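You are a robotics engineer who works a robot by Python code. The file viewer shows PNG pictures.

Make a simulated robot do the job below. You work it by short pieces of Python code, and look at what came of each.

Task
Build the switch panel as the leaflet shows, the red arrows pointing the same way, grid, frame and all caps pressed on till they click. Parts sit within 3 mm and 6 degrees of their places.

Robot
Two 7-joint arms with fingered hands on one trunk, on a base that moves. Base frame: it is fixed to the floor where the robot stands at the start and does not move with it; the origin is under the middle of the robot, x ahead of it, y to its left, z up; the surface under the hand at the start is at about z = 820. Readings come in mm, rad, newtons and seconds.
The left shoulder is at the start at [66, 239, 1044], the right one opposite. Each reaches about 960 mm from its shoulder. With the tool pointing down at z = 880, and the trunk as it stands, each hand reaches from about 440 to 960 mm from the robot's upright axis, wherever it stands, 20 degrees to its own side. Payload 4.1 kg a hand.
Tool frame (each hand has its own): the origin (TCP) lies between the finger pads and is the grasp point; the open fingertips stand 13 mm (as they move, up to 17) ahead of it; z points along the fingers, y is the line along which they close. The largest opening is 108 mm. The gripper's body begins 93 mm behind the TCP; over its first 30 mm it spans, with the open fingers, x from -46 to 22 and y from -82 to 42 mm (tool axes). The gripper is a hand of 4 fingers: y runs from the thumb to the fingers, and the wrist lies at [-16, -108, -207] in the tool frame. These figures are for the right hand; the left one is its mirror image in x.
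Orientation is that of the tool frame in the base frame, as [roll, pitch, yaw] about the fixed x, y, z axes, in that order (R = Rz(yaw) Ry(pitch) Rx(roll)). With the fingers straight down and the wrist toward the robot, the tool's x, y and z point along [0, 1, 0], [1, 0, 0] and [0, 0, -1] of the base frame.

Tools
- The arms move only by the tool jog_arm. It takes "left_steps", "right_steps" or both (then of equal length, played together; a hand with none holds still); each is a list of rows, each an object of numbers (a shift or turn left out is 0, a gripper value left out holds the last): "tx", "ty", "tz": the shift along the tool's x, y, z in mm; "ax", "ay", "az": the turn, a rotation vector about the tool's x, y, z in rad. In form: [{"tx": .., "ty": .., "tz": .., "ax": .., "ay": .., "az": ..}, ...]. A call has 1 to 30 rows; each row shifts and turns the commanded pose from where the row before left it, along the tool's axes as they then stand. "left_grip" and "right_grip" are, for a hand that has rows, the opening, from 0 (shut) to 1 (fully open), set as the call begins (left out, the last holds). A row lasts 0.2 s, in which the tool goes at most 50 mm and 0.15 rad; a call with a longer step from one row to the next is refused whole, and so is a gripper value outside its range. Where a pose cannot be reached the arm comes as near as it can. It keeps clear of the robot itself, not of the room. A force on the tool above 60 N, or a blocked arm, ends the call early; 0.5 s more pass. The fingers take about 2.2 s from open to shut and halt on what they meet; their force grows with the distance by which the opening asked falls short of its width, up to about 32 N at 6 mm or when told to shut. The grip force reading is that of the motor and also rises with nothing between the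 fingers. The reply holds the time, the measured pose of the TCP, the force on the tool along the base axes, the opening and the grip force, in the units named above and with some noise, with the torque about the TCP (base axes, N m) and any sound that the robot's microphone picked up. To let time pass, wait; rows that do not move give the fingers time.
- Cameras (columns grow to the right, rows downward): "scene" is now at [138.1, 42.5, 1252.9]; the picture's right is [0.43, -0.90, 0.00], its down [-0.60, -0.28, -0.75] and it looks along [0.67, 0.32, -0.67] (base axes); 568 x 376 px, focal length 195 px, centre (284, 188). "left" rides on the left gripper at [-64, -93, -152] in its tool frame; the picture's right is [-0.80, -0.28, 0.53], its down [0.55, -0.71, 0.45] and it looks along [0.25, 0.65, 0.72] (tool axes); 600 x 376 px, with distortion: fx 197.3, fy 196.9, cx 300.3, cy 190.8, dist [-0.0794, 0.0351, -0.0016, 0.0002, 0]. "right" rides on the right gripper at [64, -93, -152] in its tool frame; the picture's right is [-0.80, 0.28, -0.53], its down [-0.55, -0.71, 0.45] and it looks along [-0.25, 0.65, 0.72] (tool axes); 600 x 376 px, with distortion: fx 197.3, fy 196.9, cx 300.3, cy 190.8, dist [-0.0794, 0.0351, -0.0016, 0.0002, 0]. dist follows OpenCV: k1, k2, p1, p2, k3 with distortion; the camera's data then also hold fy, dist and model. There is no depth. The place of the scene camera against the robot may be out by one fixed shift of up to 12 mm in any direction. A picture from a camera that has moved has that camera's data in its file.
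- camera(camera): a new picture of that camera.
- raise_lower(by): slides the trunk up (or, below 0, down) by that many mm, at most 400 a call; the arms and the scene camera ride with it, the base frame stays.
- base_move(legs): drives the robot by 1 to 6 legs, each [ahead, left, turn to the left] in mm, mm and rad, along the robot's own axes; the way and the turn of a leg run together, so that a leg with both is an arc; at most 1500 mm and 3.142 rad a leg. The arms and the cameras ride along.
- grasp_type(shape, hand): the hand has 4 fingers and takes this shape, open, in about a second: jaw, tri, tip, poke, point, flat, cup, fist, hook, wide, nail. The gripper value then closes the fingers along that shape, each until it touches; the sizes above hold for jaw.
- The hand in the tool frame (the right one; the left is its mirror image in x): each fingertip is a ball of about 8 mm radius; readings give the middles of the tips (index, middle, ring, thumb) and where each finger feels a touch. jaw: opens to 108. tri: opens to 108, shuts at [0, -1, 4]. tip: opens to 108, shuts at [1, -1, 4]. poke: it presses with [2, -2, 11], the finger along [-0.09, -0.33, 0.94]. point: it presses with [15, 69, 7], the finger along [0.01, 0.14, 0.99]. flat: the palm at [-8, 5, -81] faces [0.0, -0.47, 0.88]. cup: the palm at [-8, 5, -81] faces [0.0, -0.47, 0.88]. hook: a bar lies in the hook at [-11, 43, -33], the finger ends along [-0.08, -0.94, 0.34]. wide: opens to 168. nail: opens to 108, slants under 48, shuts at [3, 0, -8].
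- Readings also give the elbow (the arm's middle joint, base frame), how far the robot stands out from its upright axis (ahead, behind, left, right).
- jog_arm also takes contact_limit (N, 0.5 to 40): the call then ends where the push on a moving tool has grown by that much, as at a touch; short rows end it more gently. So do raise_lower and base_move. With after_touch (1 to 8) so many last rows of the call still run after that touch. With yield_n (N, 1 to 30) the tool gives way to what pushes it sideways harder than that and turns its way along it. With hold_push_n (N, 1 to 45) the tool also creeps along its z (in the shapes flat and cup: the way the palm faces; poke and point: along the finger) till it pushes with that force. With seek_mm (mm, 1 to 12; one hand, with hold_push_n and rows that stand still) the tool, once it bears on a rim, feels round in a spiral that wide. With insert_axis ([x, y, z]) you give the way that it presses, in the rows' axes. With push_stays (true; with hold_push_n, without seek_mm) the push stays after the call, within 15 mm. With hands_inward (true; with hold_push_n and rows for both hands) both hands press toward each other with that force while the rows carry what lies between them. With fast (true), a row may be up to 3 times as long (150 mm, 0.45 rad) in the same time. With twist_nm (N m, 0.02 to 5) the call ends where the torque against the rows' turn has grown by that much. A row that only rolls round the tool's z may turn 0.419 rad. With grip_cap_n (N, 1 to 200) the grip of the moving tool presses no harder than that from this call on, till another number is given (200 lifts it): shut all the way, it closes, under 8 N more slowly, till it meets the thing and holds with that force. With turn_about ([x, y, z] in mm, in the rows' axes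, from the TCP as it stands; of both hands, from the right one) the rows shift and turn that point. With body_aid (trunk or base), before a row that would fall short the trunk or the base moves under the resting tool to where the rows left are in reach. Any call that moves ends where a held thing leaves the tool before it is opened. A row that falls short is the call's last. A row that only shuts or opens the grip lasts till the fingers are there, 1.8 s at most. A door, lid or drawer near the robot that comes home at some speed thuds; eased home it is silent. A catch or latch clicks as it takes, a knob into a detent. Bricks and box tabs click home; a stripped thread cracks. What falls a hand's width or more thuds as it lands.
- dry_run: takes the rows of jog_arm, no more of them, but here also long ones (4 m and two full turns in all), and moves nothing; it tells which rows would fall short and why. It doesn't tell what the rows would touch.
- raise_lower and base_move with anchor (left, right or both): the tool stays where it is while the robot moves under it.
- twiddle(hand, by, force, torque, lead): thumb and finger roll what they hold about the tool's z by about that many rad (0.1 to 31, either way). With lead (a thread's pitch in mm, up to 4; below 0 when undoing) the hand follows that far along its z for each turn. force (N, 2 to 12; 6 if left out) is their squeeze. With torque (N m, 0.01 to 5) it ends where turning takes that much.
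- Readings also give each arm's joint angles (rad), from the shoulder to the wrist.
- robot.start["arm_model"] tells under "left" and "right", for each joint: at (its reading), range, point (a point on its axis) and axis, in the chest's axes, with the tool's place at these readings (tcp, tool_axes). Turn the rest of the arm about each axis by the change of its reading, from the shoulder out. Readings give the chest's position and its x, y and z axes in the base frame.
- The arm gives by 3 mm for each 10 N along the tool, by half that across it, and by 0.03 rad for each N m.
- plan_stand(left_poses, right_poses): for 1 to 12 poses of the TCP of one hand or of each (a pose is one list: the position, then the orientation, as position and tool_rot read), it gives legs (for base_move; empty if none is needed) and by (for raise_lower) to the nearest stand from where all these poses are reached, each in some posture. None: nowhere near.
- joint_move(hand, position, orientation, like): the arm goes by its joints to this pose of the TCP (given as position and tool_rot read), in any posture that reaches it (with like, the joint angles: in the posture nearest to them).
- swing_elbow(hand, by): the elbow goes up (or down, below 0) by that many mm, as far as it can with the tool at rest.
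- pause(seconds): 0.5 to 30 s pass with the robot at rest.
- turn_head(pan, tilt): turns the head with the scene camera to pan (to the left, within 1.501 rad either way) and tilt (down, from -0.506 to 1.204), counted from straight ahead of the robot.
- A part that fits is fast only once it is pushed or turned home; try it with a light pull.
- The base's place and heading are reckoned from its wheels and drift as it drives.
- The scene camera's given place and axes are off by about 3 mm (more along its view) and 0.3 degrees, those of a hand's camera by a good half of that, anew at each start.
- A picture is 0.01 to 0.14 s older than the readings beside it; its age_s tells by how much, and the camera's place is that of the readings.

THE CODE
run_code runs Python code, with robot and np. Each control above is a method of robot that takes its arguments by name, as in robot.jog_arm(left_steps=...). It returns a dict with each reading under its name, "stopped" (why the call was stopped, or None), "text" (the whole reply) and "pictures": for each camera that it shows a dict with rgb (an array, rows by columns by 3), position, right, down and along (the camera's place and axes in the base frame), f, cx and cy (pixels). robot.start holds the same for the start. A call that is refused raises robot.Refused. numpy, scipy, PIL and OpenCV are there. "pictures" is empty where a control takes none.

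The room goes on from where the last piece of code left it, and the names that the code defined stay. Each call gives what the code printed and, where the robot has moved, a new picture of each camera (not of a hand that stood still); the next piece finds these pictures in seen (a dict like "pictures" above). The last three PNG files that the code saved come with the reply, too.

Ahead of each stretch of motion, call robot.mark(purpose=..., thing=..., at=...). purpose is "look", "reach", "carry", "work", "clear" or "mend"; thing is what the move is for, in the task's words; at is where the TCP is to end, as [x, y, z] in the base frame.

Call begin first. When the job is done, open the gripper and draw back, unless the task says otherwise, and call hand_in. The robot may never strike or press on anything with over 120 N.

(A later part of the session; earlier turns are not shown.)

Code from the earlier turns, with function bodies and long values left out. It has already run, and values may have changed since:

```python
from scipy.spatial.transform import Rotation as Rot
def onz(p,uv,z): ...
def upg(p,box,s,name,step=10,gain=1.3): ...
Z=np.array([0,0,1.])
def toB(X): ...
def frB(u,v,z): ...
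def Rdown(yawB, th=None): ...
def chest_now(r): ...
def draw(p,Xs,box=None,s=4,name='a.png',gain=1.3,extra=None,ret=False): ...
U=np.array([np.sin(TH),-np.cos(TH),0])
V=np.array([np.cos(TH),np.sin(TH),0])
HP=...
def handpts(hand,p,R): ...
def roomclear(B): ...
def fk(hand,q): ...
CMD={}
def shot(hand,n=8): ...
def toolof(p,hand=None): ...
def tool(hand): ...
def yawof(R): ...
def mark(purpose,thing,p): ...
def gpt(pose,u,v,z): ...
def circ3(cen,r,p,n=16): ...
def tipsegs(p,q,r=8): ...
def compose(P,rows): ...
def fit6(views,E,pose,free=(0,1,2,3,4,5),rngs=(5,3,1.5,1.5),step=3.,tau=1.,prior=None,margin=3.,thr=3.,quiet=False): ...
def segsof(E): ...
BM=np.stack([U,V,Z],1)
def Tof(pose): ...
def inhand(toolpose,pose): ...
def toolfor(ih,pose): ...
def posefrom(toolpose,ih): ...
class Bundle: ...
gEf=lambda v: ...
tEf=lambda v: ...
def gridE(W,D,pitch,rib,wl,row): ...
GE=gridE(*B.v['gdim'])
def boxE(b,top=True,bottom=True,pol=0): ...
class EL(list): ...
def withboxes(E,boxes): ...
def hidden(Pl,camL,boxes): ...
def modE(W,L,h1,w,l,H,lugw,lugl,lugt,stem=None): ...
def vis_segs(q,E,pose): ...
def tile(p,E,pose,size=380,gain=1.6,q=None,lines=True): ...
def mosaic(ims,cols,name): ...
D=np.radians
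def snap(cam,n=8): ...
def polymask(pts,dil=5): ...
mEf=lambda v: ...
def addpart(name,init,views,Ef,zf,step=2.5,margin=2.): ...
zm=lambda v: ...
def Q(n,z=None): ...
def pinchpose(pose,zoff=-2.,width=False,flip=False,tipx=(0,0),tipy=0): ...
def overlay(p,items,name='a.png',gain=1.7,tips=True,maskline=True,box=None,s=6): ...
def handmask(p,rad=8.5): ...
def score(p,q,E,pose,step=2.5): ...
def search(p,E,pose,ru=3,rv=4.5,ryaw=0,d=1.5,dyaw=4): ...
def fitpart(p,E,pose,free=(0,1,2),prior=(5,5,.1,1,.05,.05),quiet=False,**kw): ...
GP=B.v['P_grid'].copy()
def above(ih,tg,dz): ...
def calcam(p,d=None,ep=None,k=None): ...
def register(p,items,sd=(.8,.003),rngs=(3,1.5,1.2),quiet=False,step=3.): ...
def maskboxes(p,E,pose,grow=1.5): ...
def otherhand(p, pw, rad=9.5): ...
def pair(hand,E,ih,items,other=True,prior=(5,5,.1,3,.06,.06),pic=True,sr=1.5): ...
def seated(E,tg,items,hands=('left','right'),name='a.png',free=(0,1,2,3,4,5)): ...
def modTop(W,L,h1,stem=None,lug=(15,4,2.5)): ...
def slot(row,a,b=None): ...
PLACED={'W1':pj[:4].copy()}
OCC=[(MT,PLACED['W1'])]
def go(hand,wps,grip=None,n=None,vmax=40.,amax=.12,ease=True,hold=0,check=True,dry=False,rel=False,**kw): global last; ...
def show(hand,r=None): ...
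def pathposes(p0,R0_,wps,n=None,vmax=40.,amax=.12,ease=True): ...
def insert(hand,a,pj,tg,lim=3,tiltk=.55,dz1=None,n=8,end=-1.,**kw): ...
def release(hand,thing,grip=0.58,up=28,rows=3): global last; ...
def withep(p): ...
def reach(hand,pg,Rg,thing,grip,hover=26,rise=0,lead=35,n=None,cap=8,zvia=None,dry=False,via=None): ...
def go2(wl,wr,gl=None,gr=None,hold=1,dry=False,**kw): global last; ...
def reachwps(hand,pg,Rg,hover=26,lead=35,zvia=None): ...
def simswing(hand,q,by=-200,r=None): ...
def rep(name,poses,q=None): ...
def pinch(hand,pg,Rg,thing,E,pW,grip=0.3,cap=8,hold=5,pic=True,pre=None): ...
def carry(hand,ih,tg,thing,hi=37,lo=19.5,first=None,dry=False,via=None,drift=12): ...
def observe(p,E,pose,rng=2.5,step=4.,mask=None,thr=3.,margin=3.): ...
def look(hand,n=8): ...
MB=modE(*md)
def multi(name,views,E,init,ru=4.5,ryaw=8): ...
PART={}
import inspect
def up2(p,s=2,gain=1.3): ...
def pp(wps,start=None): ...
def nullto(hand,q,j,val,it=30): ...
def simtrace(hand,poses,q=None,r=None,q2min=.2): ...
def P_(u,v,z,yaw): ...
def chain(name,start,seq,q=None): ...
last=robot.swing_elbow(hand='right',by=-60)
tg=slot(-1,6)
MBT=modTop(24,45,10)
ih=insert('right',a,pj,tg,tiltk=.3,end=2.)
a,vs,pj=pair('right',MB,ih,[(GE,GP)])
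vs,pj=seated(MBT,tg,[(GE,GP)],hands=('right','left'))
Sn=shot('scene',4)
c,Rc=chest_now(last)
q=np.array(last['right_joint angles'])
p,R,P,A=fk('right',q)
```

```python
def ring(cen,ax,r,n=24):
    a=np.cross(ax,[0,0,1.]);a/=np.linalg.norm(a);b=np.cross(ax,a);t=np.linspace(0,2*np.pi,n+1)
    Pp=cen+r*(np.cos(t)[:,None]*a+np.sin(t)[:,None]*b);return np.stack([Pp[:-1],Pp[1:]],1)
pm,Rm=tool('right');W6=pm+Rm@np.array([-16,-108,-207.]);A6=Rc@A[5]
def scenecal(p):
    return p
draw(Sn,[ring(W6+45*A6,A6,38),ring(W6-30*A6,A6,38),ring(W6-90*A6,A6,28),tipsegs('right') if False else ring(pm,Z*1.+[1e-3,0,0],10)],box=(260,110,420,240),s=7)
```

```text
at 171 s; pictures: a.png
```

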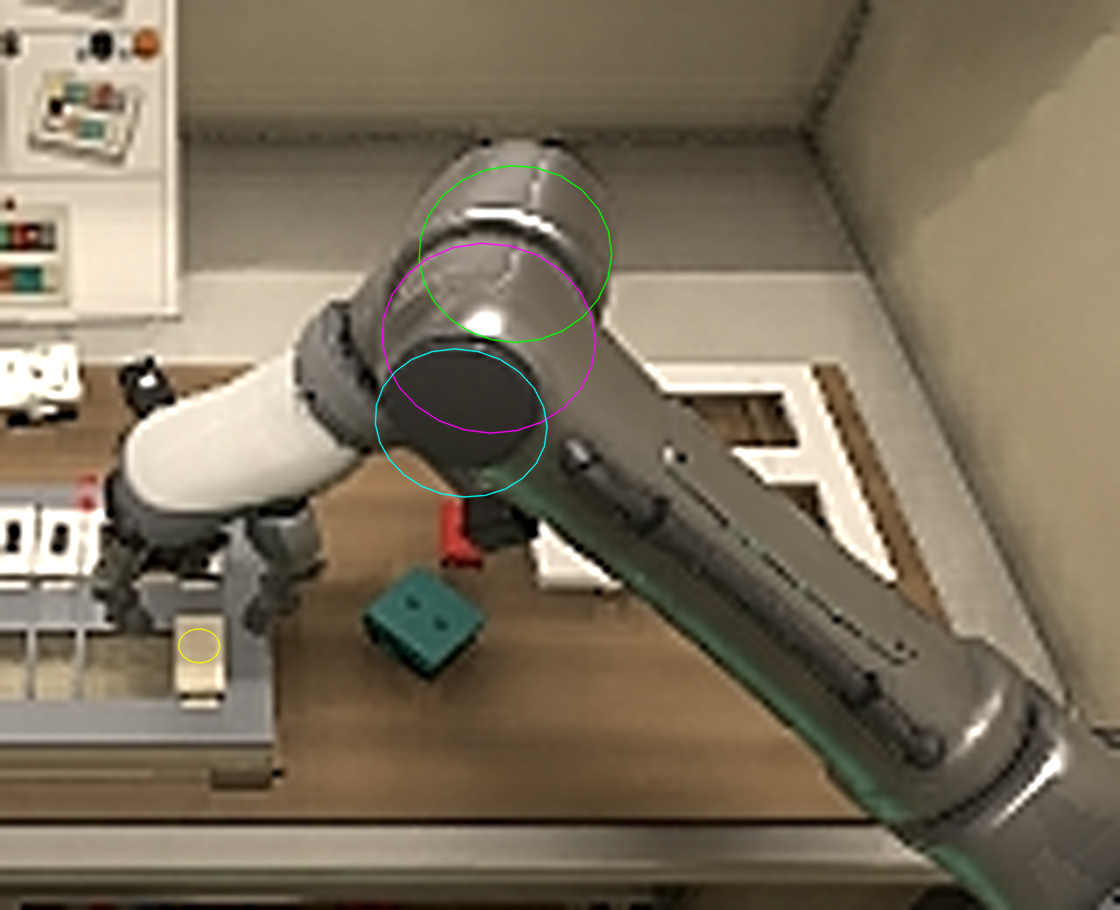

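```python
def Ry(a): return Rot.from_rotvec([0,a,0]).as_matrix()
def Rx(a): return Rot.from_rotvec([a,0,0]).as_matrix()
def leanpinch(pW,lean,zoff=0.3,tipx=-.8,tipy=-2,**kw):
    pg,Rg=pinchpose(pW,zoff=zoff,tipx=(tipx,0),tipy=tipy,**kw);c_=np.array([tipx,tipy,4.]);R2=Rg@Ry(lean)
    return pg+Rg@c_-R2@c_,R2
pW=PART['orange'].copy();st=CMD['right']
for lean in (0,-10):
    pg,Rg=leanpinch(pW,D(lean),width=True,flip=True)
    for mid in (P_(175,-40,925,20),P_(200,-40,925,-10),P_(240,-45,925,-20)):
        mid=(mid[0],mid[1]@Ry(D(lean)))
        chain('orange %d'%lean,st,[[(st[0]+[0,0,8]+12*U,st[1],25),mid],-100,[(pg+[0,0,50]-35*U,Rg),(pg+[0,0,26],Rg)],[(pg,Rg)],[(pg+[0,0,50],Rg),(frB(200,-50,915),Rdown(D(10))@Ry(D(lean))),(frB(-15,-40,915),Rdown(D(90))@Ry(D(lean)))]])
    print(roomclear(toB(handpts('right',pg,Rg))).min(0))
```

```text
== orange 0
   to [175. -40. 925.] max u 428.0 end [ 405. -349.  932.] err 0.0 lim 0.22 [ 0.28  0.37 -0.56  2.29  0.24 -1.68  0.49]
   swing -100 [ 279. -380.  903.] [ 0.2   0.02 -0.34  2.25  0.04 -1.78  0.09]
   to [446. -60. 884.] max u 403.0 end [ 403. -450.  908.] err 0.0 lim 0.20 [ 0.01  0.31  0.02  2.2   0.01 -1.63  0.5 ]
   to [446. -60. 858.] max u 397.0 end [ 397. -464.  905.] err 0.0 lim 0.36 [-0.02  0.29  0.    2.15 -0.01 -1.55  0.51]
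   to [-15. -40. 915.] max u 405.0 end [ 319. -239.  975.] err 0.0 lim 0.20 [ 0.6   0.2  -0.65  1.92  0.94 -1.58 -0.4 ]
== orange 0
   to [200. -40. 925.] max u 424.0 end [ 357. -356.  917.] err 0.0 lim 0.13 [ 0.27  0.25 -0.58  2.24 -0.14 -1.87  0.8 ]
   swing -100 [ 272. -384.  902.] [ 0.2   0.01 -0.43  2.2  -0.31 -1.83  0.51]
   to [446. -60. 884.] max u 443.0 end [ 443. -459.  922.] err 0.0 lim 0.15 [-0.01  0.43 -0.06  2.21  0.07 -1.61  0.64]
   to [446. -60. 858.] max u 437.0 end [ 437. -472.  919.] err 0.0 lim 0.35 [-0.04  0.41 -0.08  2.16  0.04 -1.53  0.64]
   to [-15. -40. 915.] max u 445.0 end [ 340. -226.  989.] err 0.0 lim 0.19 [ 0.65  0.27 -0.71  1.93  0.98 -1.51 -0.35]
== orange 0
   to [240. -45. 925.] max u 429.0 end [ 362. -367.  914.] err 0.0 lim 0.09 [ 0.24  0.25 -0.53  2.25 -0.2  -1.92  0.86]
   swing -100 [ 278. -389.  900.] [ 0.18  0.01 -0.37  2.21 -0.38 -1.86  0.58]
   to [446. -60. 884.] max u 439.0 end [ 439. -458.  921.] err 0.0 lim 0.12 [-0.01  0.41 -0.05  2.21  0.06 -1.61  0.62]
   to [446. -60. 858.] max u 433.0 end [ 433. -471.  917.] err 0.0 lim 0.36 [-0.04  0.4  -0.07  2.16  0.04 -1.53  0.62]
   to [-15. -40. 915.] max u 441.0 end [ 337. -228.  986.] err 0.0 lim 0.19 [ 0.64  0.26 -0.7   1.93  0.98 -1.52 -0.36]
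[ 15.25 858.73 292.54   0.   217.07]
== orange -10
   to [175. -40. 925.] max u 426.0 end [ 397. -337.  935.] err 0.0 lim 0.23 [ 0.32  0.37 -0.68  2.27  0.06 -1.75  0.47]
   swing -100 [ 272. -384.  902.] [ 0.2   0.01 -0.45  2.22 -0.16 -1.77  0.04]
   to [445. -60. 884.] max u 407.0 end [ 407. -436.  911.] err 0.0 lim 0.20 [ 0.05  0.33 -0.1   2.16 -0.14 -1.7   0.49]
   to [445. -60. 858.] max u 403.0 end [ 403. -450.  908.] err 0.0 lim 0.39 [ 0.02  0.32 -0.11  2.11 -0.16 -1.62  0.51]
   to [-15. -40. 915.] max u 407.0 end [ 333. -252.  966.] err 0.0 lim 0.21 [ 0.56  0.23 -0.73  2.02  0.78 -1.5  -0.42]
== orange -10
   to [200. -40. 925.] max u 423.0 end [ 356. -330.  927.] err 0.0 lim 0.02 [ 0.34  0.26 -0.69  2.17 -0.22 -1.98  0.78]
   swing -100 [ 259. -372.  906.] [ 0.23 -0.02 -0.49  2.12 -0.47 -1.88  0.44]
   to [445. -60. 884.] max u 448.0 end [ 448. -440.  927.] err 0.0 lim 0.05 [ 0.04  0.45 -0.18  2.17 -0.07 -1.7   0.63]
   to [445. -60. 858.] max u 444.0 end [ 444. -453.  923.] err 0.0 lim 0.38 [ 0.01  0.44 -0.2   2.12 -0.1  -1.63  0.65]
   to [-15. -40. 915.] max u 449.0 end [ 358. -234.  986.] err 0.0 lim 0.21 [ 0.62  0.32 -0.81  2.02  0.82 -1.41 -0.35]
== orange -10
   to [240. -45. 925.] max u 427.0 end [ 357. -341.  922.] err 8.0 lim 0.00 [ 0.31  0.25 -0.61  2.17 -0.28 -2.01  0.82]
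   swing -100 [ 269. -373.  905.] [ 0.23 -0.   -0.43  2.12 -0.51 -1.9   0.52]
   to [445. -60. 884.] max u 442.0 end [ 442. -440.  924.] err 0.0 lim 0.02 [ 0.04  0.43 -0.17  2.17 -0.08 -1.7   0.61]
   to [445. -60. 858.] max u 438.0 end [ 438. -452.  921.] err 0.0 lim 0.38 [ 0.01  0.42 -0.18  2.12 -0.11 -1.63  0.62]
   to [-15. -40. 915.] max u 442.0 end [ 354. -237.  982.] err 0.0 lim 0.21 [ 0.61  0.3  -0.79  2.02  0.82 -1.43 -0.36]
[ 14.68 831.68 291.49   0.   215.52]
at 171 s; pictures: none, as the robot has not moved
```

```python
pg,Rg=leanpinch(pW,0,width=True,flip=True)
for mid in (P_(200,-40,925,15),P_(240,-45,925,5),P_(280,-50,925,-5),P_(320,-52,925,-15)):
  for via in ([],[P_(130,-40,922,20)]):
    chain('orange',st,[[(st[0]+[0,0,8]+12*U,st[1],25)]+via+[mid],-100,[(pg+[0,0,50]-35*U,Rg),(pg+[0,0,26],Rg)]])
chain('noswing',st,[[(st[0]+[0,0,8]+12*U,st[1],25),P_(130,-40,922,0),P_(300,-50,922,0),(pg+[0,0,50]-35*U,Rg),(pg+[0,0,26],Rg)]]);None
```

```text
== orange
   to [200. -40. 925.] max u 433.0 end [ 412. -359.  931.] err 0.0 lim 0.21 [ 0.26  0.39 -0.52  2.31  0.21 -1.7   0.52]
   swing -100 [ 285. -385.  901.] [ 0.19  0.03 -0.3   2.26  0.02 -1.78  0.12]
   to [446. -60. 884.] max u 399.0 end [ 399. -449.  907.] err 0.0 lim 0.20 [ 0.02  0.3   0.02  2.2   0.01 -1.63  0.49]
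== orange
   to [200. -40. 925.] max u 418.0 end [ 410. -359.  930.] err 0.0 lim 0.21 [ 0.26  0.38 -0.52  2.31  0.21 -1.7   0.52]
   swing -100 [ 289. -384.  901.] [ 0.19  0.04 -0.31  2.27  0.02 -1.78  0.13]
   to [446. -60. 884.] max u 399.0 end [ 399. -449.  907.] err 0.0 lim 0.20 [ 0.02  0.3   0.02  2.2   0.01 -1.63  0.49]
== orange
   to [240. -45. 925.] max u 441.0 end [ 418. -377.  928.] err 0.0 lim 0.18 [ 0.21  0.4  -0.47  2.33  0.14 -1.73  0.6 ]
   swing -100 [ 290. -395.  899.] [ 0.16  0.04 -0.25  2.29 -0.06 -1.79  0.19]
   to [446. -60. 884.] max u 397.0 end [ 397. -449.  906.] err 0.0 lim 0.20 [ 0.02  0.29  0.03  2.2   0.01 -1.63  0.48]
== orange
   to [240. -45. 925.] max u 418.0 end [ 417. -377.  927.] err 0.0 lim 0.19 [ 0.21  0.39 -0.47  2.33  0.13 -1.74  0.6 ]
   swing -100 [ 294. -395.  899.] [ 0.16  0.05 -0.26  2.29 -0.05 -1.79  0.21]
   to [446. -60. 884.] max u 397.0 end [ 397. -449.  906.] err 0.0 lim 0.20 [ 0.02  0.29  0.03  2.2   0.01 -1.63  0.48]
== orange
   to [280. -50. 925.] max u 448.0 end [ 423. -392.  925.] err 0.0 lim 0.17 [ 0.17  0.41 -0.41  2.34  0.07 -1.77  0.67]
   swing -100 [ 301. -402.  898.] [ 0.14  0.06 -0.2   2.3  -0.12 -1.8   0.28]
   to [446. -60. 884.] max u 396.0 end [ 396. -449.  906.] err 0.0 lim 0.20 [ 0.02  0.29  0.03  2.2   0.   -1.63  0.48]
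== orange
   to [280. -50. 925.] max u 422.0 end [ 422. -392.  925.] err 0.0 lim 0.18 [ 0.17  0.4  -0.41  2.34  0.07 -1.77  0.67]
   swing -100 [ 299. -402.  897.] [ 0.14  0.05 -0.2   2.3  -0.13 -1.8   0.28]
   to [446. -60. 884.] max u 396.0 end [ 396. -449.  906.] err 0.0 lim 0.20 [ 0.02  0.29  0.03  2.2   0.   -1.63  0.48]
== orange
   to [320. -52. 925.] max u 453.0 end [ 427. -401.  924.] err 0.0 lim 0.16 [ 0.14  0.41 -0.35  2.33  0.01 -1.81  0.74]
   swing -100 [ 305. -403.  897.] [ 0.14  0.07 -0.14  2.29 -0.19 -1.81  0.35]
   to [446. -60. 884.] max u 392.0 end [ 392. -448.  905.] err 0.0 lim 0.21 [ 0.02  0.28  0.04  2.2  -0.   -1.64  0.47]
== orange
   to [320. -52. 925.] max u 425.0 end [ 425. -402.  923.] err 0.0 lim 0.18 [ 0.14  0.4  -0.34  2.33  0.01 -1.81  0.74]
   swing -100 [ 303. -403.  897.] [ 0.14  0.06 -0.13  2.29 -0.19 -1.81  0.34]
   to [446. -60. 884.] max u 392.0 end [ 392. -448.  905.] err 0.0 lim 0.21 [ 0.02  0.28  0.04  2.2  -0.   -1.64  0.47]
== noswing
   to [446. -60. 884.] max u 468.0 end [ 468. -463.  934.] err 0.0 lim 0.17 [-0.02  0.5  -0.11  2.21  0.1  -1.6   0.72]
at 171 s; pictures: none, as the robot has not moved
```

```python
mark('reach','orange module',pg)
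go('right',[(st[0]+[0,0,6]+10*U,Rdown(D(84)),25),P_(135,-40,922,20),P_(285,-50,918,-6)],grip=0.38)
last=robot.swing_elbow(hand='right',by=-22);show('right')
q=rep('then',pathposes(*CMD['right'],reachwps('right',pg,Rg)))
Rm4=look('right')
```

```text
right sim: err 0.0 limit margin 0.19 q [ 0.15  0.4  -0.41  2.33  0.05 -1.75  0.67] elbow [ 423. -399.  923.] hand[R,L,shelf,table,leaf] [196. 522. 223.  34. 221.] elb [117. 928. 473. 173. 522.] rows 17
right t 175.3 | B [285.33 -49.86 916.58] yaw -6.09 lean [-3. -1.] F [0.1 0.3 0.7] Tq [ 0.01  0.01 -0.01] w 40.9 gf 0.1
    q [0.148, 0.387, -0.393, 2.316, 0.052, -1.747, 0.66] elb [ 414. -401.  917.] tips [[0.0, 29.2, 4.6], [-2.2, -28.7, 2.8]]
    meas-cmd [ 0.33  0.14 -1.42] [2. 3. 2.]
right t 176.2 | B [284.77 -49.84 916.7 ] yaw -6.05 lean [-3. -2.] F [ 0.6 -0.3 -1.1] Tq [ 0.01 -0.03  0.01] w 40.9 gf 0.1
    q [0.129, 0.232, -0.298, 2.299, -0.028, -1.765, 0.483] elb [ 360. -408.  905.] tips [[0.0, 29.2, 4.6], [-2.2, -28.7, 2.8]]
then max u 412.0 end [ 409. -453.  910.] err 0.0 lim 0.21 [ 0.01  0.33  0.    2.2   0.03 -1.63  0.53]
at 176 s; pictures: scene, right
```

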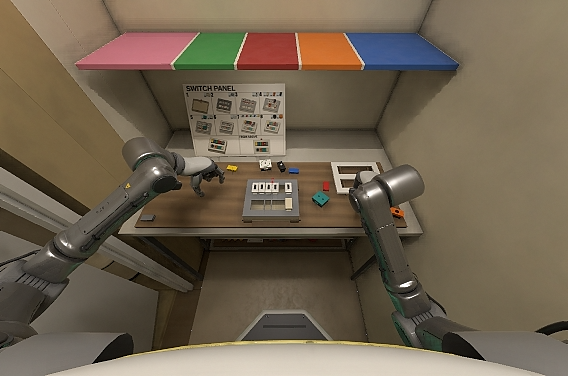

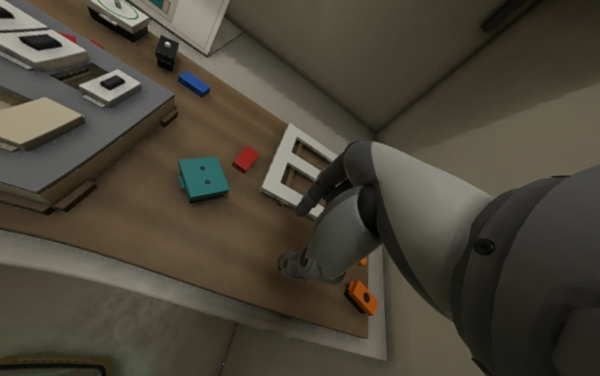

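```python
q_=calcam(Rm4)
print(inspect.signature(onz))
segs=lambda u:np.array([[frB(u,-128,820),frB(u,0,820)],[frB(u,0,820),frB(u,200,820)],[frB(u,200,820),frB(u,400,820)]])
draw(q_,[segs(540),segs(520),segs(560)],box=(320,110,440,376),s=4,gain=2)
p2=fitpart(Rm4,MB,pW,ru=4.5,rv=4.5)
```

```text
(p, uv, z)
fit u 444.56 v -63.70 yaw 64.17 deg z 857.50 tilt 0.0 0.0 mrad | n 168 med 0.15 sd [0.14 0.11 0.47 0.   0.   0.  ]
at 176 s; pictures: a.png
```

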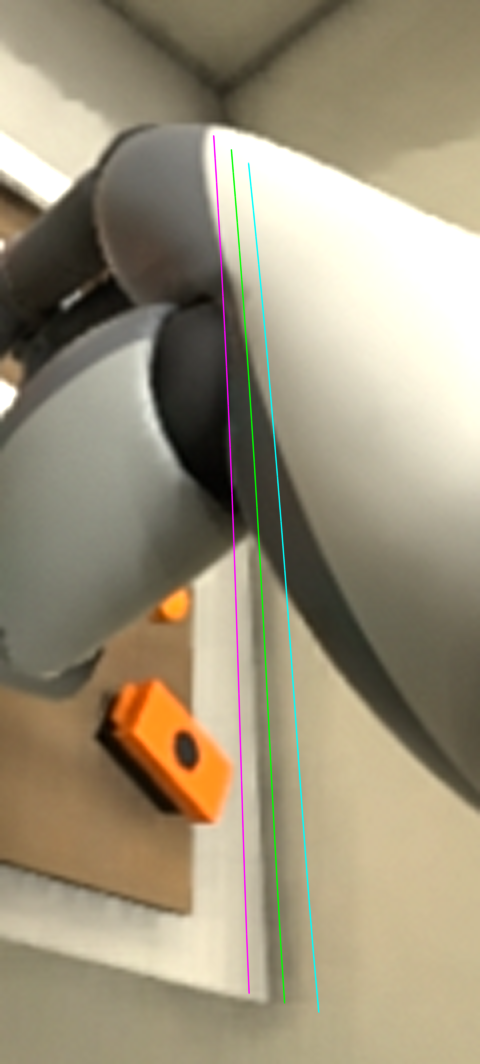

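```python
pW=(pW+p2[:4])/2
pg,Rg=leanpinch(pW,0,width=True,flip=True,zoff=1.0)
reach('right',pg,Rg,'orange module',0.38,zvia=46,lead=35)
a=look('right');pW=fitpart(a,MB,pW,ru=4.5,rv=4.5)[:4];overlay(a,[(MB,pW)]);Roh=a
```

```text
right sim: err 0.0 limit margin 0.21 q [ 0.01  0.33  0.    2.2   0.01 -1.63  0.54] elbow [ 408. -452.  910.] hand[R,L,shelf,table,leaf] [ 15. 738. 246.   8. 231.] elb [130. 935. 659. 287. 621.] rows 9
right t 178.1 | B [447.05 -61.17 884.42] yaw -24.98 lean [ 0. -2.] F [ 0.6 -0.4  0.1] Tq [ 0.01 -0.    0.02] w 40.9 gf 0.1
    q [0.01, 0.319, 0.009, 2.201, 0.016, -1.632, 0.525] elb [ 406. -452.  908.] tips [[0.0, 29.2, 4.6], [-2.2, -28.7, 2.8]]
    meas-cmd [ 1.64 -0.27 -0.08] [ 2. -1. -2.]
fit u 444.12 v -62.91 yaw 63.95 deg z 857.50 tilt 0.0 0.0 mrad | n 127 med 0.16 sd [0.1  0.09 0.4  0.   0.   0.  ]
at 178 s; pictures: scene, right, a.png
```

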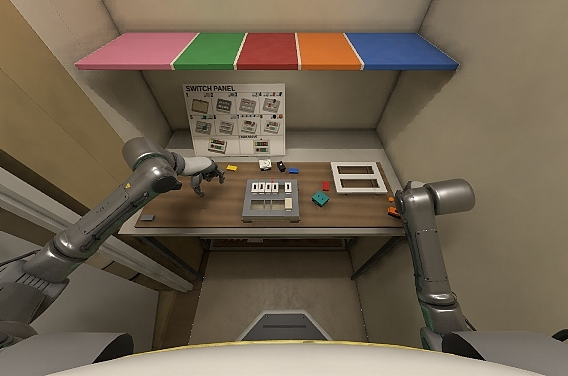

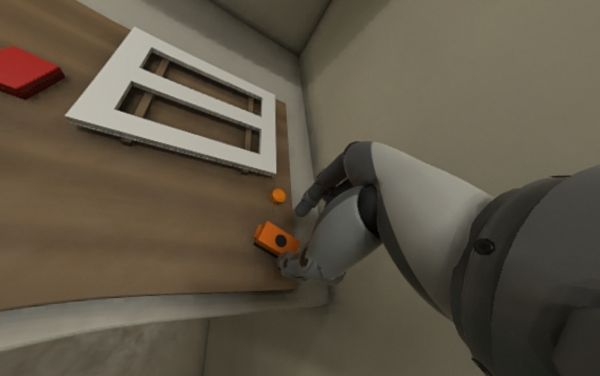

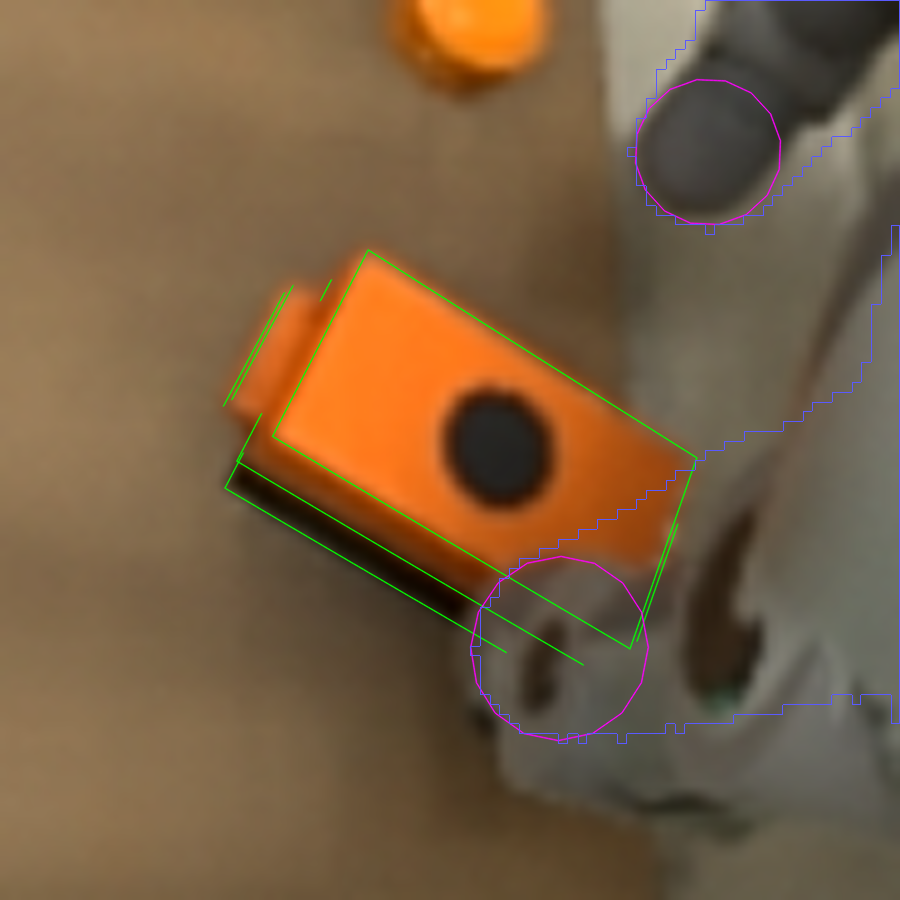

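```python
pg,Rg=leanpinch(pW,0,width=True,flip=True,zoff=1.0,tipx=-.4,tipy=-1.3)
Lc,ih=pinch('right',pg,Rg,'orange module',MB,pW,grip=0.1);Rog=Lc
tg=slot(-1,3);tg[2]+=np.pi;print(tg,np.degrees(yawof(above(ih,tg,0)[1])))
via=[P_(220,-52,912,0)]
poses=carry('right',ih,tg,'orange module',first=46,drift=3,dry=True,via=via);q,E,em,lm=simtrace('right',poses);print(E[:,0].round(),q,em,lm)
print(np.array([np.r_[toB(p),np.degrees(yawof(R))] for p,R in poses]).round())
```

```text
right t 179.7 | B [444.18 -60.77 859.23] yaw -26.22 lean [0. 0.] F [-0.7  0.1 -0.8] Tq [-0.02  0.01 -0.01] w 40.9 gf 0.1
    q [-0.017, 0.291, -0.012, 2.149, -0.031, -1.557, 0.545] elb [ 397. -464.  905.] tips [[0.0, 29.2, 4.6], [-2.2, -28.7, 2.8]]
    meas-cmd [0.67 0.62 0.71] [ 1. -1.  2.]
right t 181.8 | B [444.61 -61.05 858.82] yaw -26.23 lean [0. 0.] F [-0.4  0.7 -0.9] Tq [ 0.02 -0.02  0.  ] w 18.7 gf 7.7
    q [-0.017, 0.291, -0.012, 2.147, -0.03, -1.555, 0.545] elb [ 397. -464.  905.] tips [[1.0, 15.7, 4.1], [-1.2, -18.7, 3.2]]
   >> right_mean force: [-0.12, -0.09, 0.25]
   >> right_touch: [[1.7, 10.8, 4.5], -, -, [-0.1, -12.8, 3.4]]
    meas-cmd [ 0.77  0.04 -0.06] [ 1. -0.  1.]
fit u 445.69 v -61.50 yaw 64.55 deg z 857.50 tilt 0.0 0.0 mrad | n 83 med 0.33 sd [0.13 0.15 0.57 0.   0.   0.  ]
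in hand [-1.17  0.07  1.32]
[-14.83 -40.64   3.14 876.62] 89.195143244348
right sim: err 0.0 limit margin 0.22 q [ 0.57  0.18 -0.65  1.89  0.9  -1.57 -0.44] elbow [ 315. -251.  965.] hand[R,L,shelf,table,leaf] [ 16. 447. 230.   0. 220.] elb [137. 856. 481. 157. 509.] rows 29
[398. 399. 402. 403. 391. 380. 367. 354. 348. 346. 350. 355. 358. 361. 363. 365. 365. 364. 362. 358. 353. 346. 336. 322. 321. 321. 322. 322. 322.] [ 0.58  0.2  -0.67  1.89  0.91 -1.54 -0.42] 1.1129673901393649e-05 0.22325044642207903
[[444. -61. 862. -26.]
 [443. -61. 872. -26.]
 [442. -61. 888. -26.]
 [434. -61. 905. -25.]
 [395. -59. 906. -21.]
 [356. -58. 908. -16.]
 [317. -56. 909. -12.]
 [278. -54. 910.  -7.]
 [239. -53. 911.  -2.]
 [212. -52. 912.   3.]
 [196. -51. 913.  10.]
 [180. -50. 913.  17.]
 [165. -50. 914.  24.]
 [149. -49. 914.  30.]
 [133. -48. 915.  37.]
 [117. -48. 915.  44.]
 [102. -47. 916.  50.]
 [ 86. -46. 916.  57.]
 [ 70. -45. 917.  64.]
 [ 54. -45. 917.  71.]
 [ 38. -44. 918.  77.]
 [ 23. -43. 919.  84.]
 [  6. -43. 918.  89.]
 [-13. -42. 915.  89.]
 [-15. -42. 908.  89.]
 [-15. -42. 902.  89.]
 [-15. -42. 899.  89.]
 [-15. -42. 897.  89.]
 [-15. -42. 897.  89.]]
at 182 s; pictures: scene, right, a.png
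```

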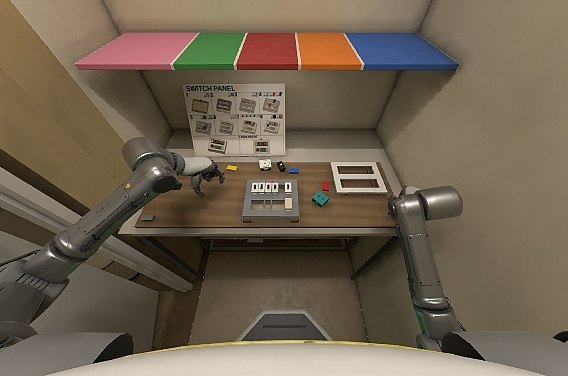

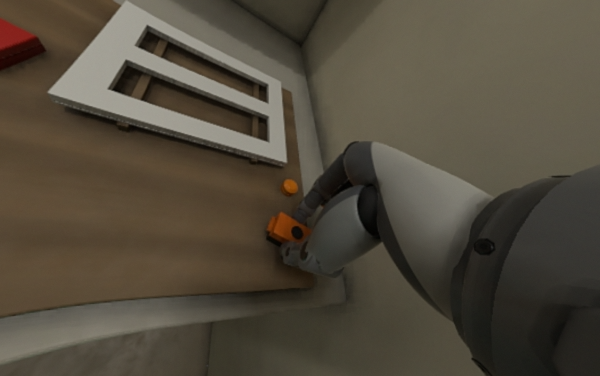

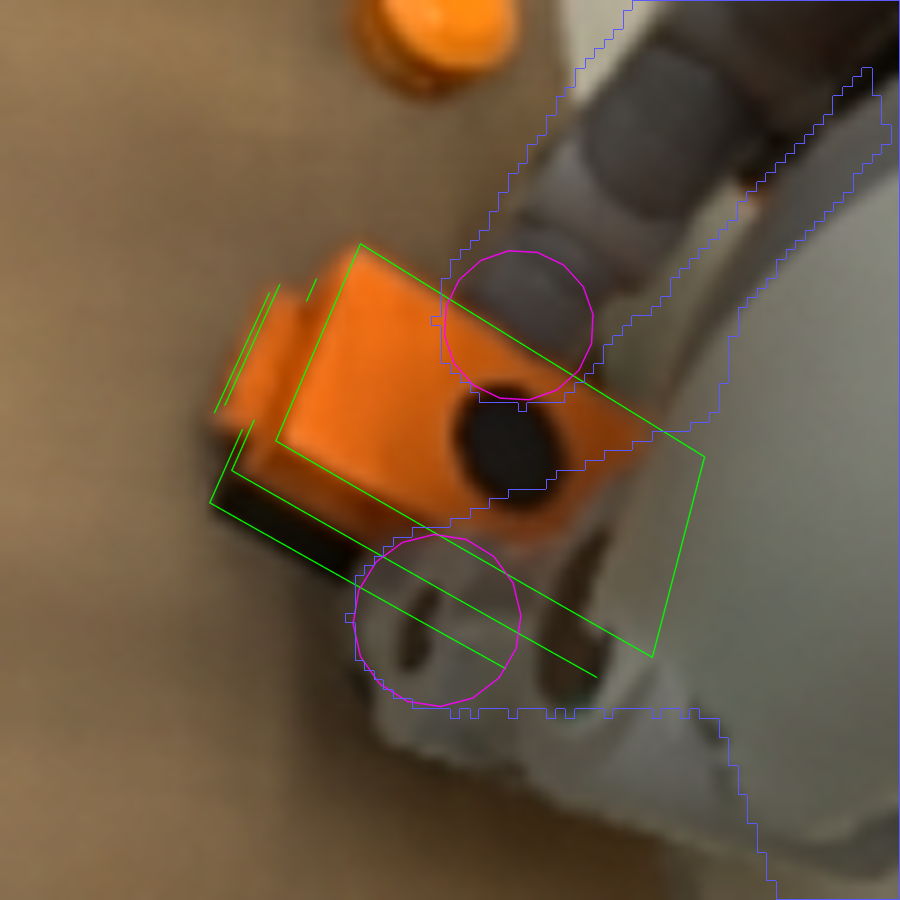

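```python
carry('right',ih,tg,'orange module',first=46,drift=3,via=via,lo=18)
a,vs,pj=pair('right',MB,ih,[(GE,GP)],sr=3);print(tg)
```

```text
right sim: err 0.0 limit margin 0.22 q [ 0.57  0.18 -0.65  1.89  0.9  -1.56 -0.44] elbow [ 315. -252.  965.] hand[R,L,shelf,table,leaf] [ 16. 447. 230.   0. 220.] elb [137. 855. 481. 157. 509.] rows 29
right t 187.7 | B [-15.55 -43.78 895.43] yaw 89.04 lean [-1. -4.] F [0.5 0.3 0.1] Tq [0.02 0.03 0.01] w 18.3 gf 7.6
    q [0.595, 0.237, -0.703, 1.908, 0.932, -1.501, -0.389] elb [ 333. -247.  975.] tips [[0.8, 16.1, 5.0], [-1.2, -18.7, 3.2]]
   >> right_touch: [[0.8, 10.9, 4.0], -, -, [-1.2, -12.9, 2.5]]
    meas-cmd [-0.77 -1.97 -0.51] [-1.  4.  3.]
reg right [-0.12 -0.5   0.67] [-1.39  0.63 -0.66] n 188 med 0.11
reg left [ 0.72 -0.92 -0.67] [-0.1   0.92  0.24] n 246 med 0.12
fit u -15.07 v -42.82 yaw 179.66 deg z 895.85 tilt -56.1 13.2 mrad | n 195 med 0.26 sd [ 0.14  0.09  0.41  0.2  17.88  8.61]
[-14.83 -40.64   3.14 876.62]
at 188 s; pictures: scene, right, a.png
```

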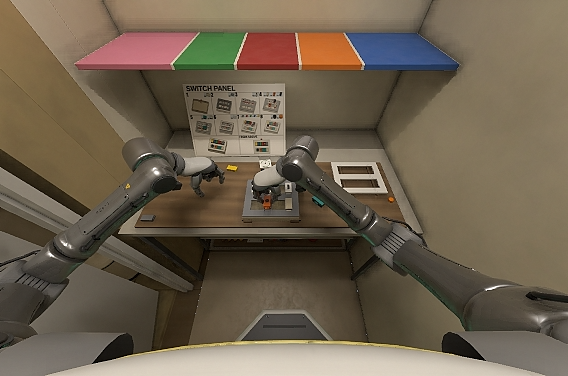

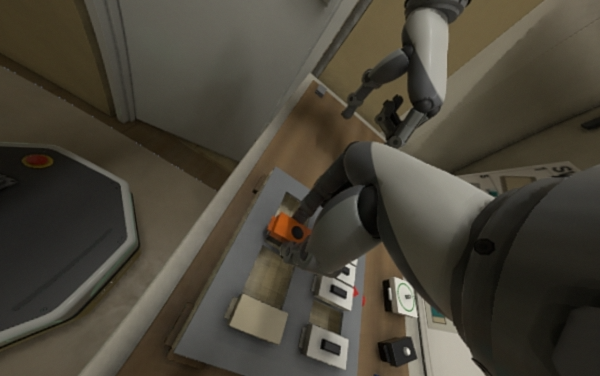

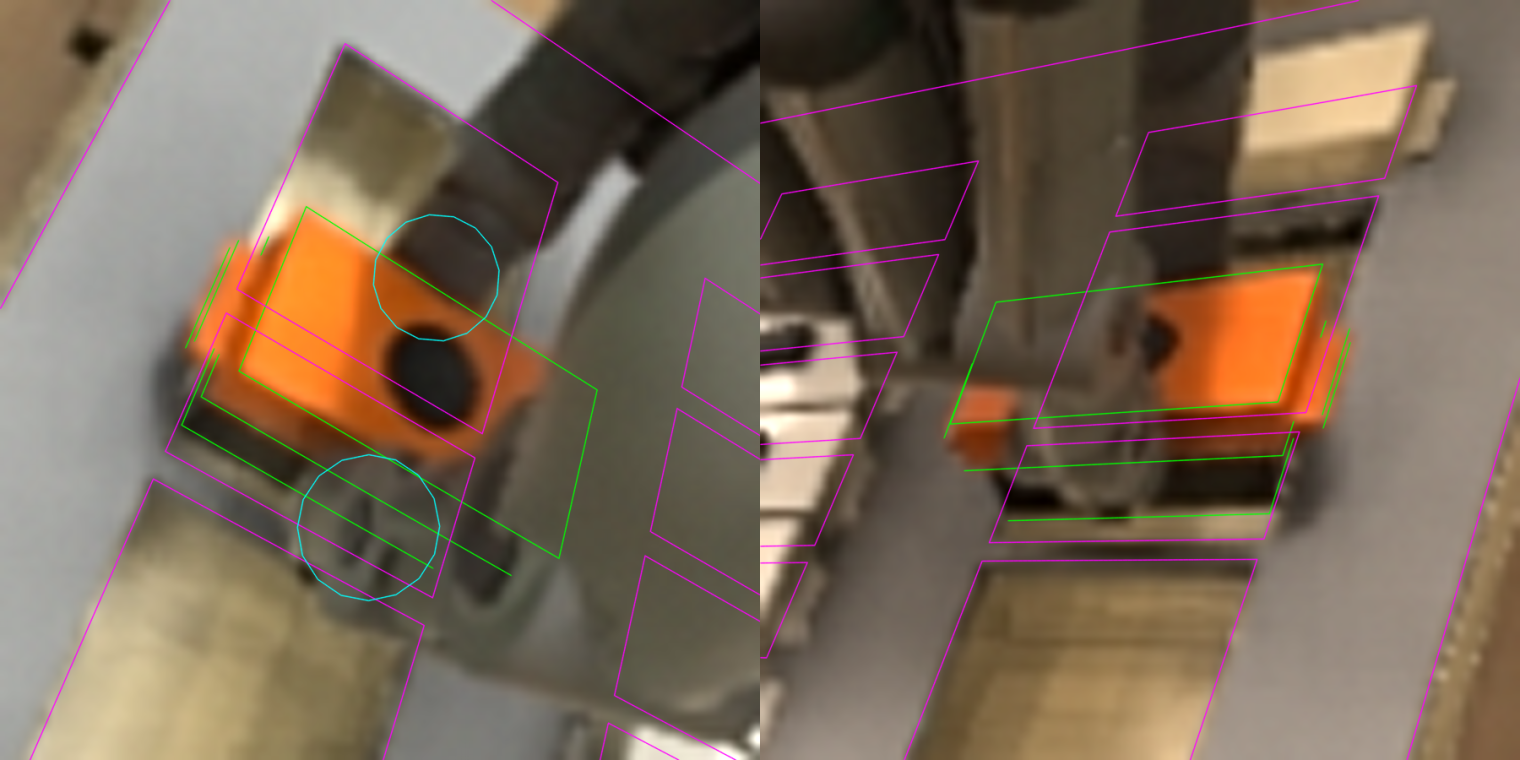

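```python
ih=insert('right',a,pj,tg,tiltk=.3,end=0.)
a,vs,pj=pair('right',MBT,ih,[(GE,GP)]);print(tg)
```

```text
right t 189.9 | B [-15.76 -40.08 878.14] yaw 89.55 lean [-20.  14.] F [-0.5 -1.2  0.8] Tq [-0.02  0.03  0.  ] w 18.4 gf 8.6
    q [0.565, 0.232, -0.707, 1.881, 0.915, -1.461, -0.445] elb [ 330. -254.  964.] tips [[-0.1, 16.0, 4.9], [-1.2, -18.7, 3.2]]
   >> right_touch: [[0.2, 11.3, 5.1], -, -, [-1.4, -12.8, 3.5]]
    meas-cmd [-0.84  0.47  1.7 ] [-2. -2. -1.]
reg right [-1.4  -0.55  0.74] [-2.83 -2.84  0.22] n 188 med 0.12
reg left [ 0.86 -0.9  -0.58] [-0.28  0.5  -0.19] n 244 med 0.14
fit u -15.78 v -40.41 yaw -179.26 deg z 877.91 tilt -15.2 -21.5 mrad | n 107 med 0.14 sd [ 0.13  0.12  0.44  0.17 14.97 11.72]
[-14.83 -40.64   3.14 876.62]
at 190 s; pictures: scene, right, a.png
```

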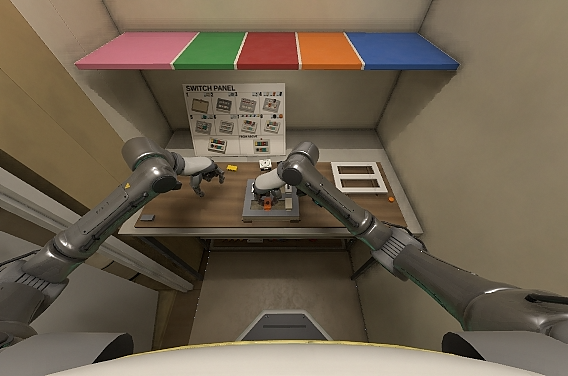

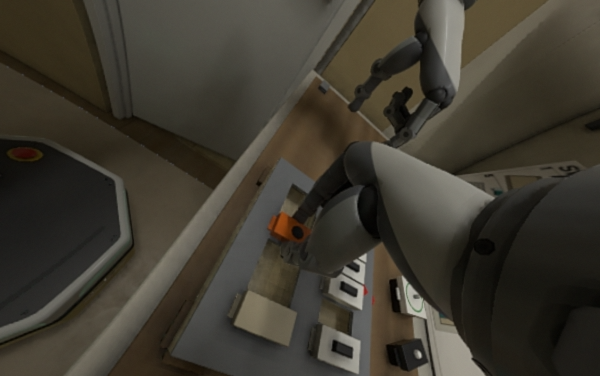

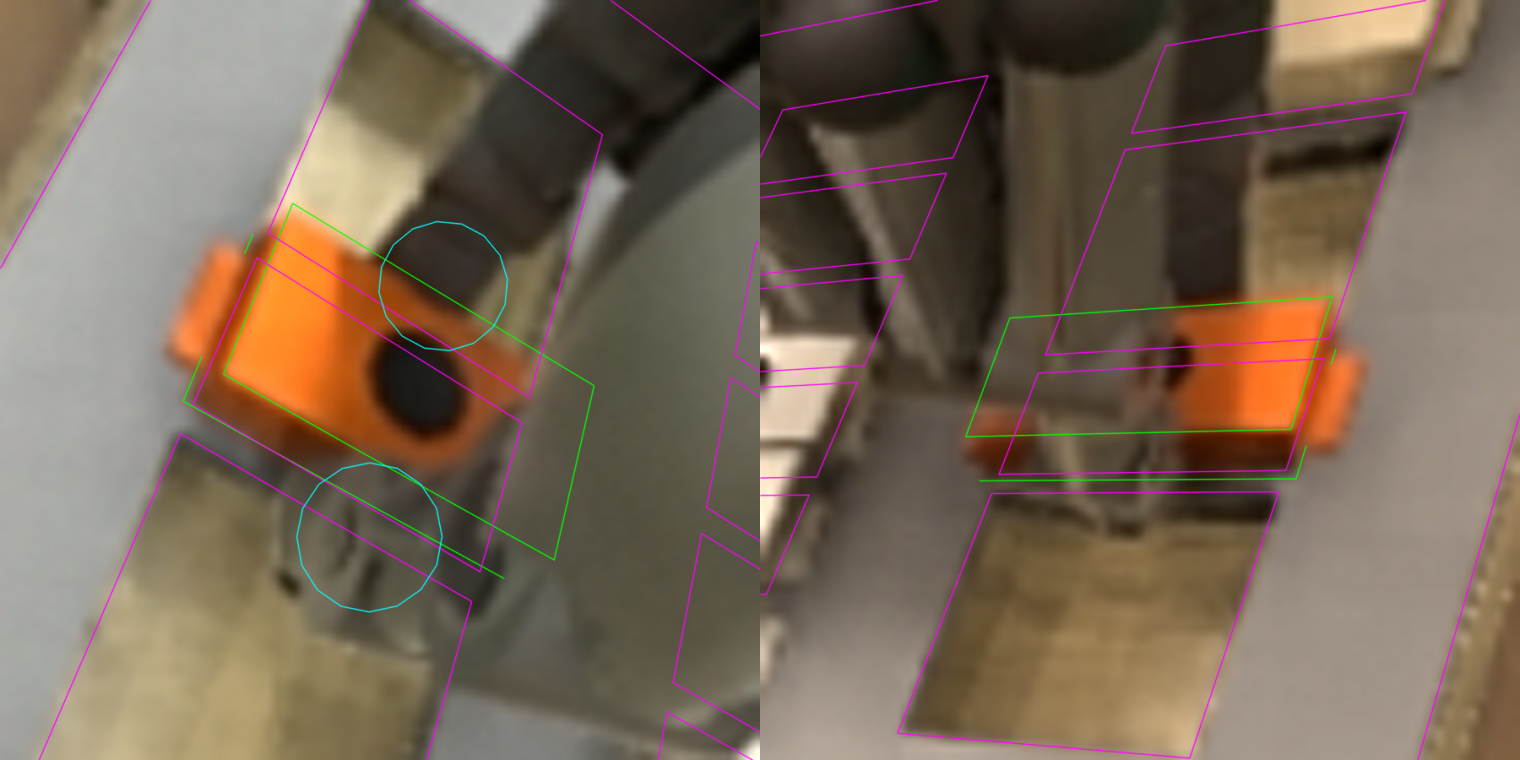

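```python
release('right','orange module',grip=0.38,up=32)
vs,pj=seated(MBT,tg,[(GE,GP)],hands=('right','left'))
PLACED['orange']=pj[:4];OCC.append((MBT,pj[:4].copy()))
upg(vs[0],(340,230,460,376),7,'b.png',gain=2.2)
```

```text
right t 192.4 | B [-13.9  -39.14 908.7 ] yaw 89.52 lean [-17.  13.] F [-0.3  0.2  0.4] Tq [-0.    0.02  0.02] w 42.6 gf 0.0
    q [0.604, 0.237, -0.682, 1.93, 0.942, -1.515, -0.393] elb [ 333. -239.  975.] tips [[-0.5, 28.2, 4.3], [-1.6, -29.0, 2.8]]
reg right [-1.02 -1.68  0.83] [-0.89 -0.45 -0.15] n 203 med 0.14
reg left [ 1.18 -0.46 -0.6 ] [-2.18 -0.16  1.28] n 245 med 0.12
fit u -14.59 v -40.34 yaw 179.27 deg z 876.91 tilt -9.5 -12.9 mrad | n 177 med 0.22 sd [ 0.09  0.12  0.36  0.14 12.22  9.69]
   target [-14.83 -40.64   3.14 876.62]
at 192 s; pictures: scene, right, a.png, b.png
```

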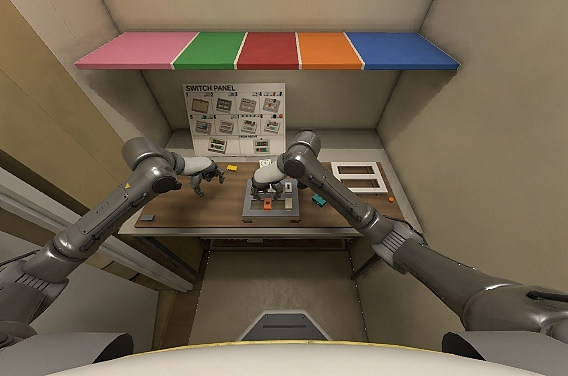

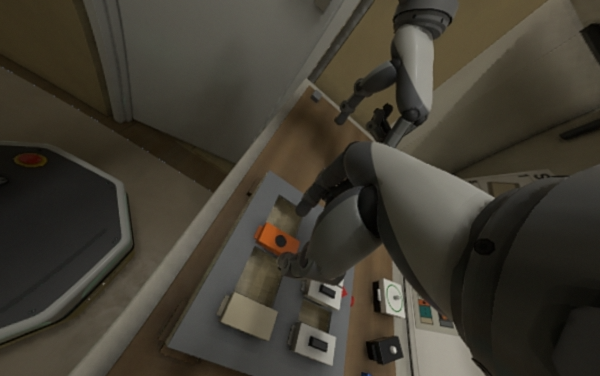

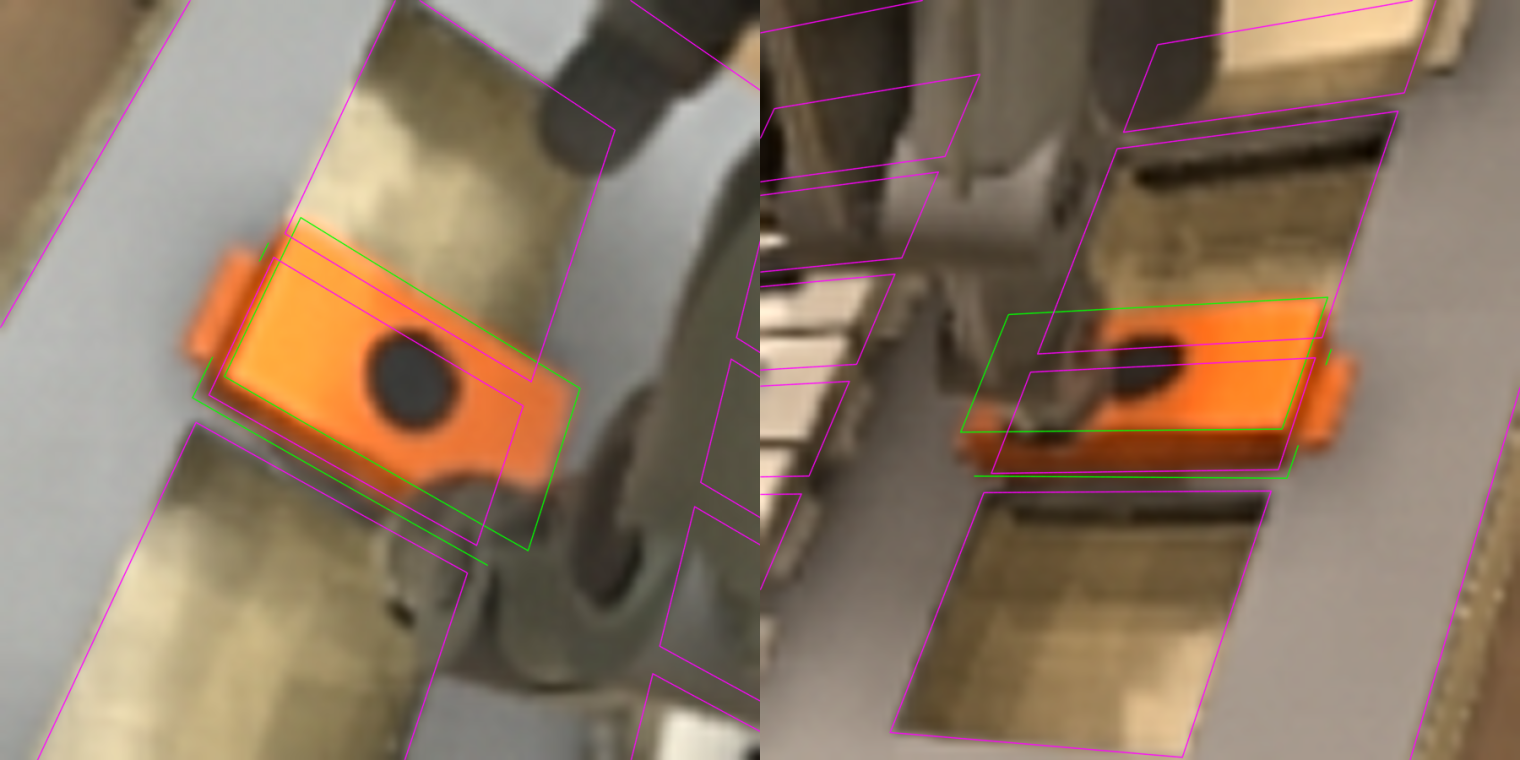

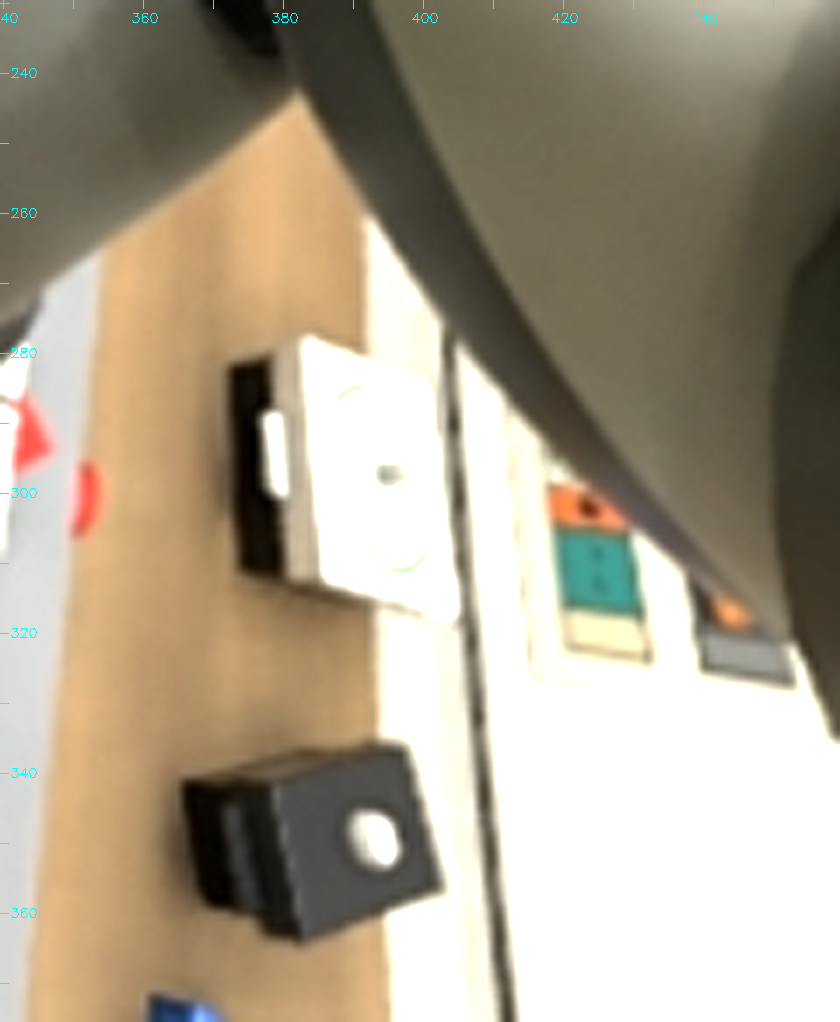

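```python
Rk=vs[0]
pW=PART['black'].copy()
p2=fitpart(Rk,MB,pW,ru=3,rv=3)
pg,Rg=pinchpose(pW,zoff=0.5,tipx=(-1.7,0),tipy=-1.5)
p0,R0_=CMD['right']
reach('right',pg,Rg,'black module',0.58,via=[(p0+[0,0,10]+12*V,Rdown(D(84)),25),P_(22,105,922,36)],zvia=52,lead=25)
a=look('right');pW=fitpart(a,MB,pW,ru=4.5,rv=4.5)[:4];overlay(a,[(MB,pW)],gain=2.5);Rkh=a
```

```text
fit u 31.77 v 166.12 yaw 22.68 deg z 857.50 tilt 0.0 0.0 mrad | n 150 med 0.21 sd [0.1  0.17 0.36 0.   0.   0.  ]
right sim: err 0.0 limit margin 0.47 q [ 0.73  0.07 -0.56  1.37  0.26 -1.29  0.37] elbow [ 259. -206. 1003.] hand[R,L,shelf,table,leaf] [433. 446. 161.   7.  24.] elb [211. 800. 429. 155. 492.] rows 16
right t 195.9 | B [ 29.72 168.45 884.61] yaw 23.69 lean [4. 4.] F [-0.2  0.2 -0.6] Tq [-0.    0.02  0.01] w 61.0 gf 0.0
    q [0.798, 0.201, -0.754, 1.4, 0.375, -1.227, 0.545] elb [ 300. -184. 1024.] tips [[-0.4, 38.9, 3.8], [-4.0, -40.0, 2.5]]
    meas-cmd [-0.23  0.81  0.61] [-2. -5.  0.]
fit u 33.04 v 168.03 yaw 23.57 deg z 857.50 tilt 0.0 0.0 mrad | n 113 med 0.26 sd [0.1  0.12 0.48 0.   0.   0.  ]
at 196 s; pictures: scene, right, a.png
```

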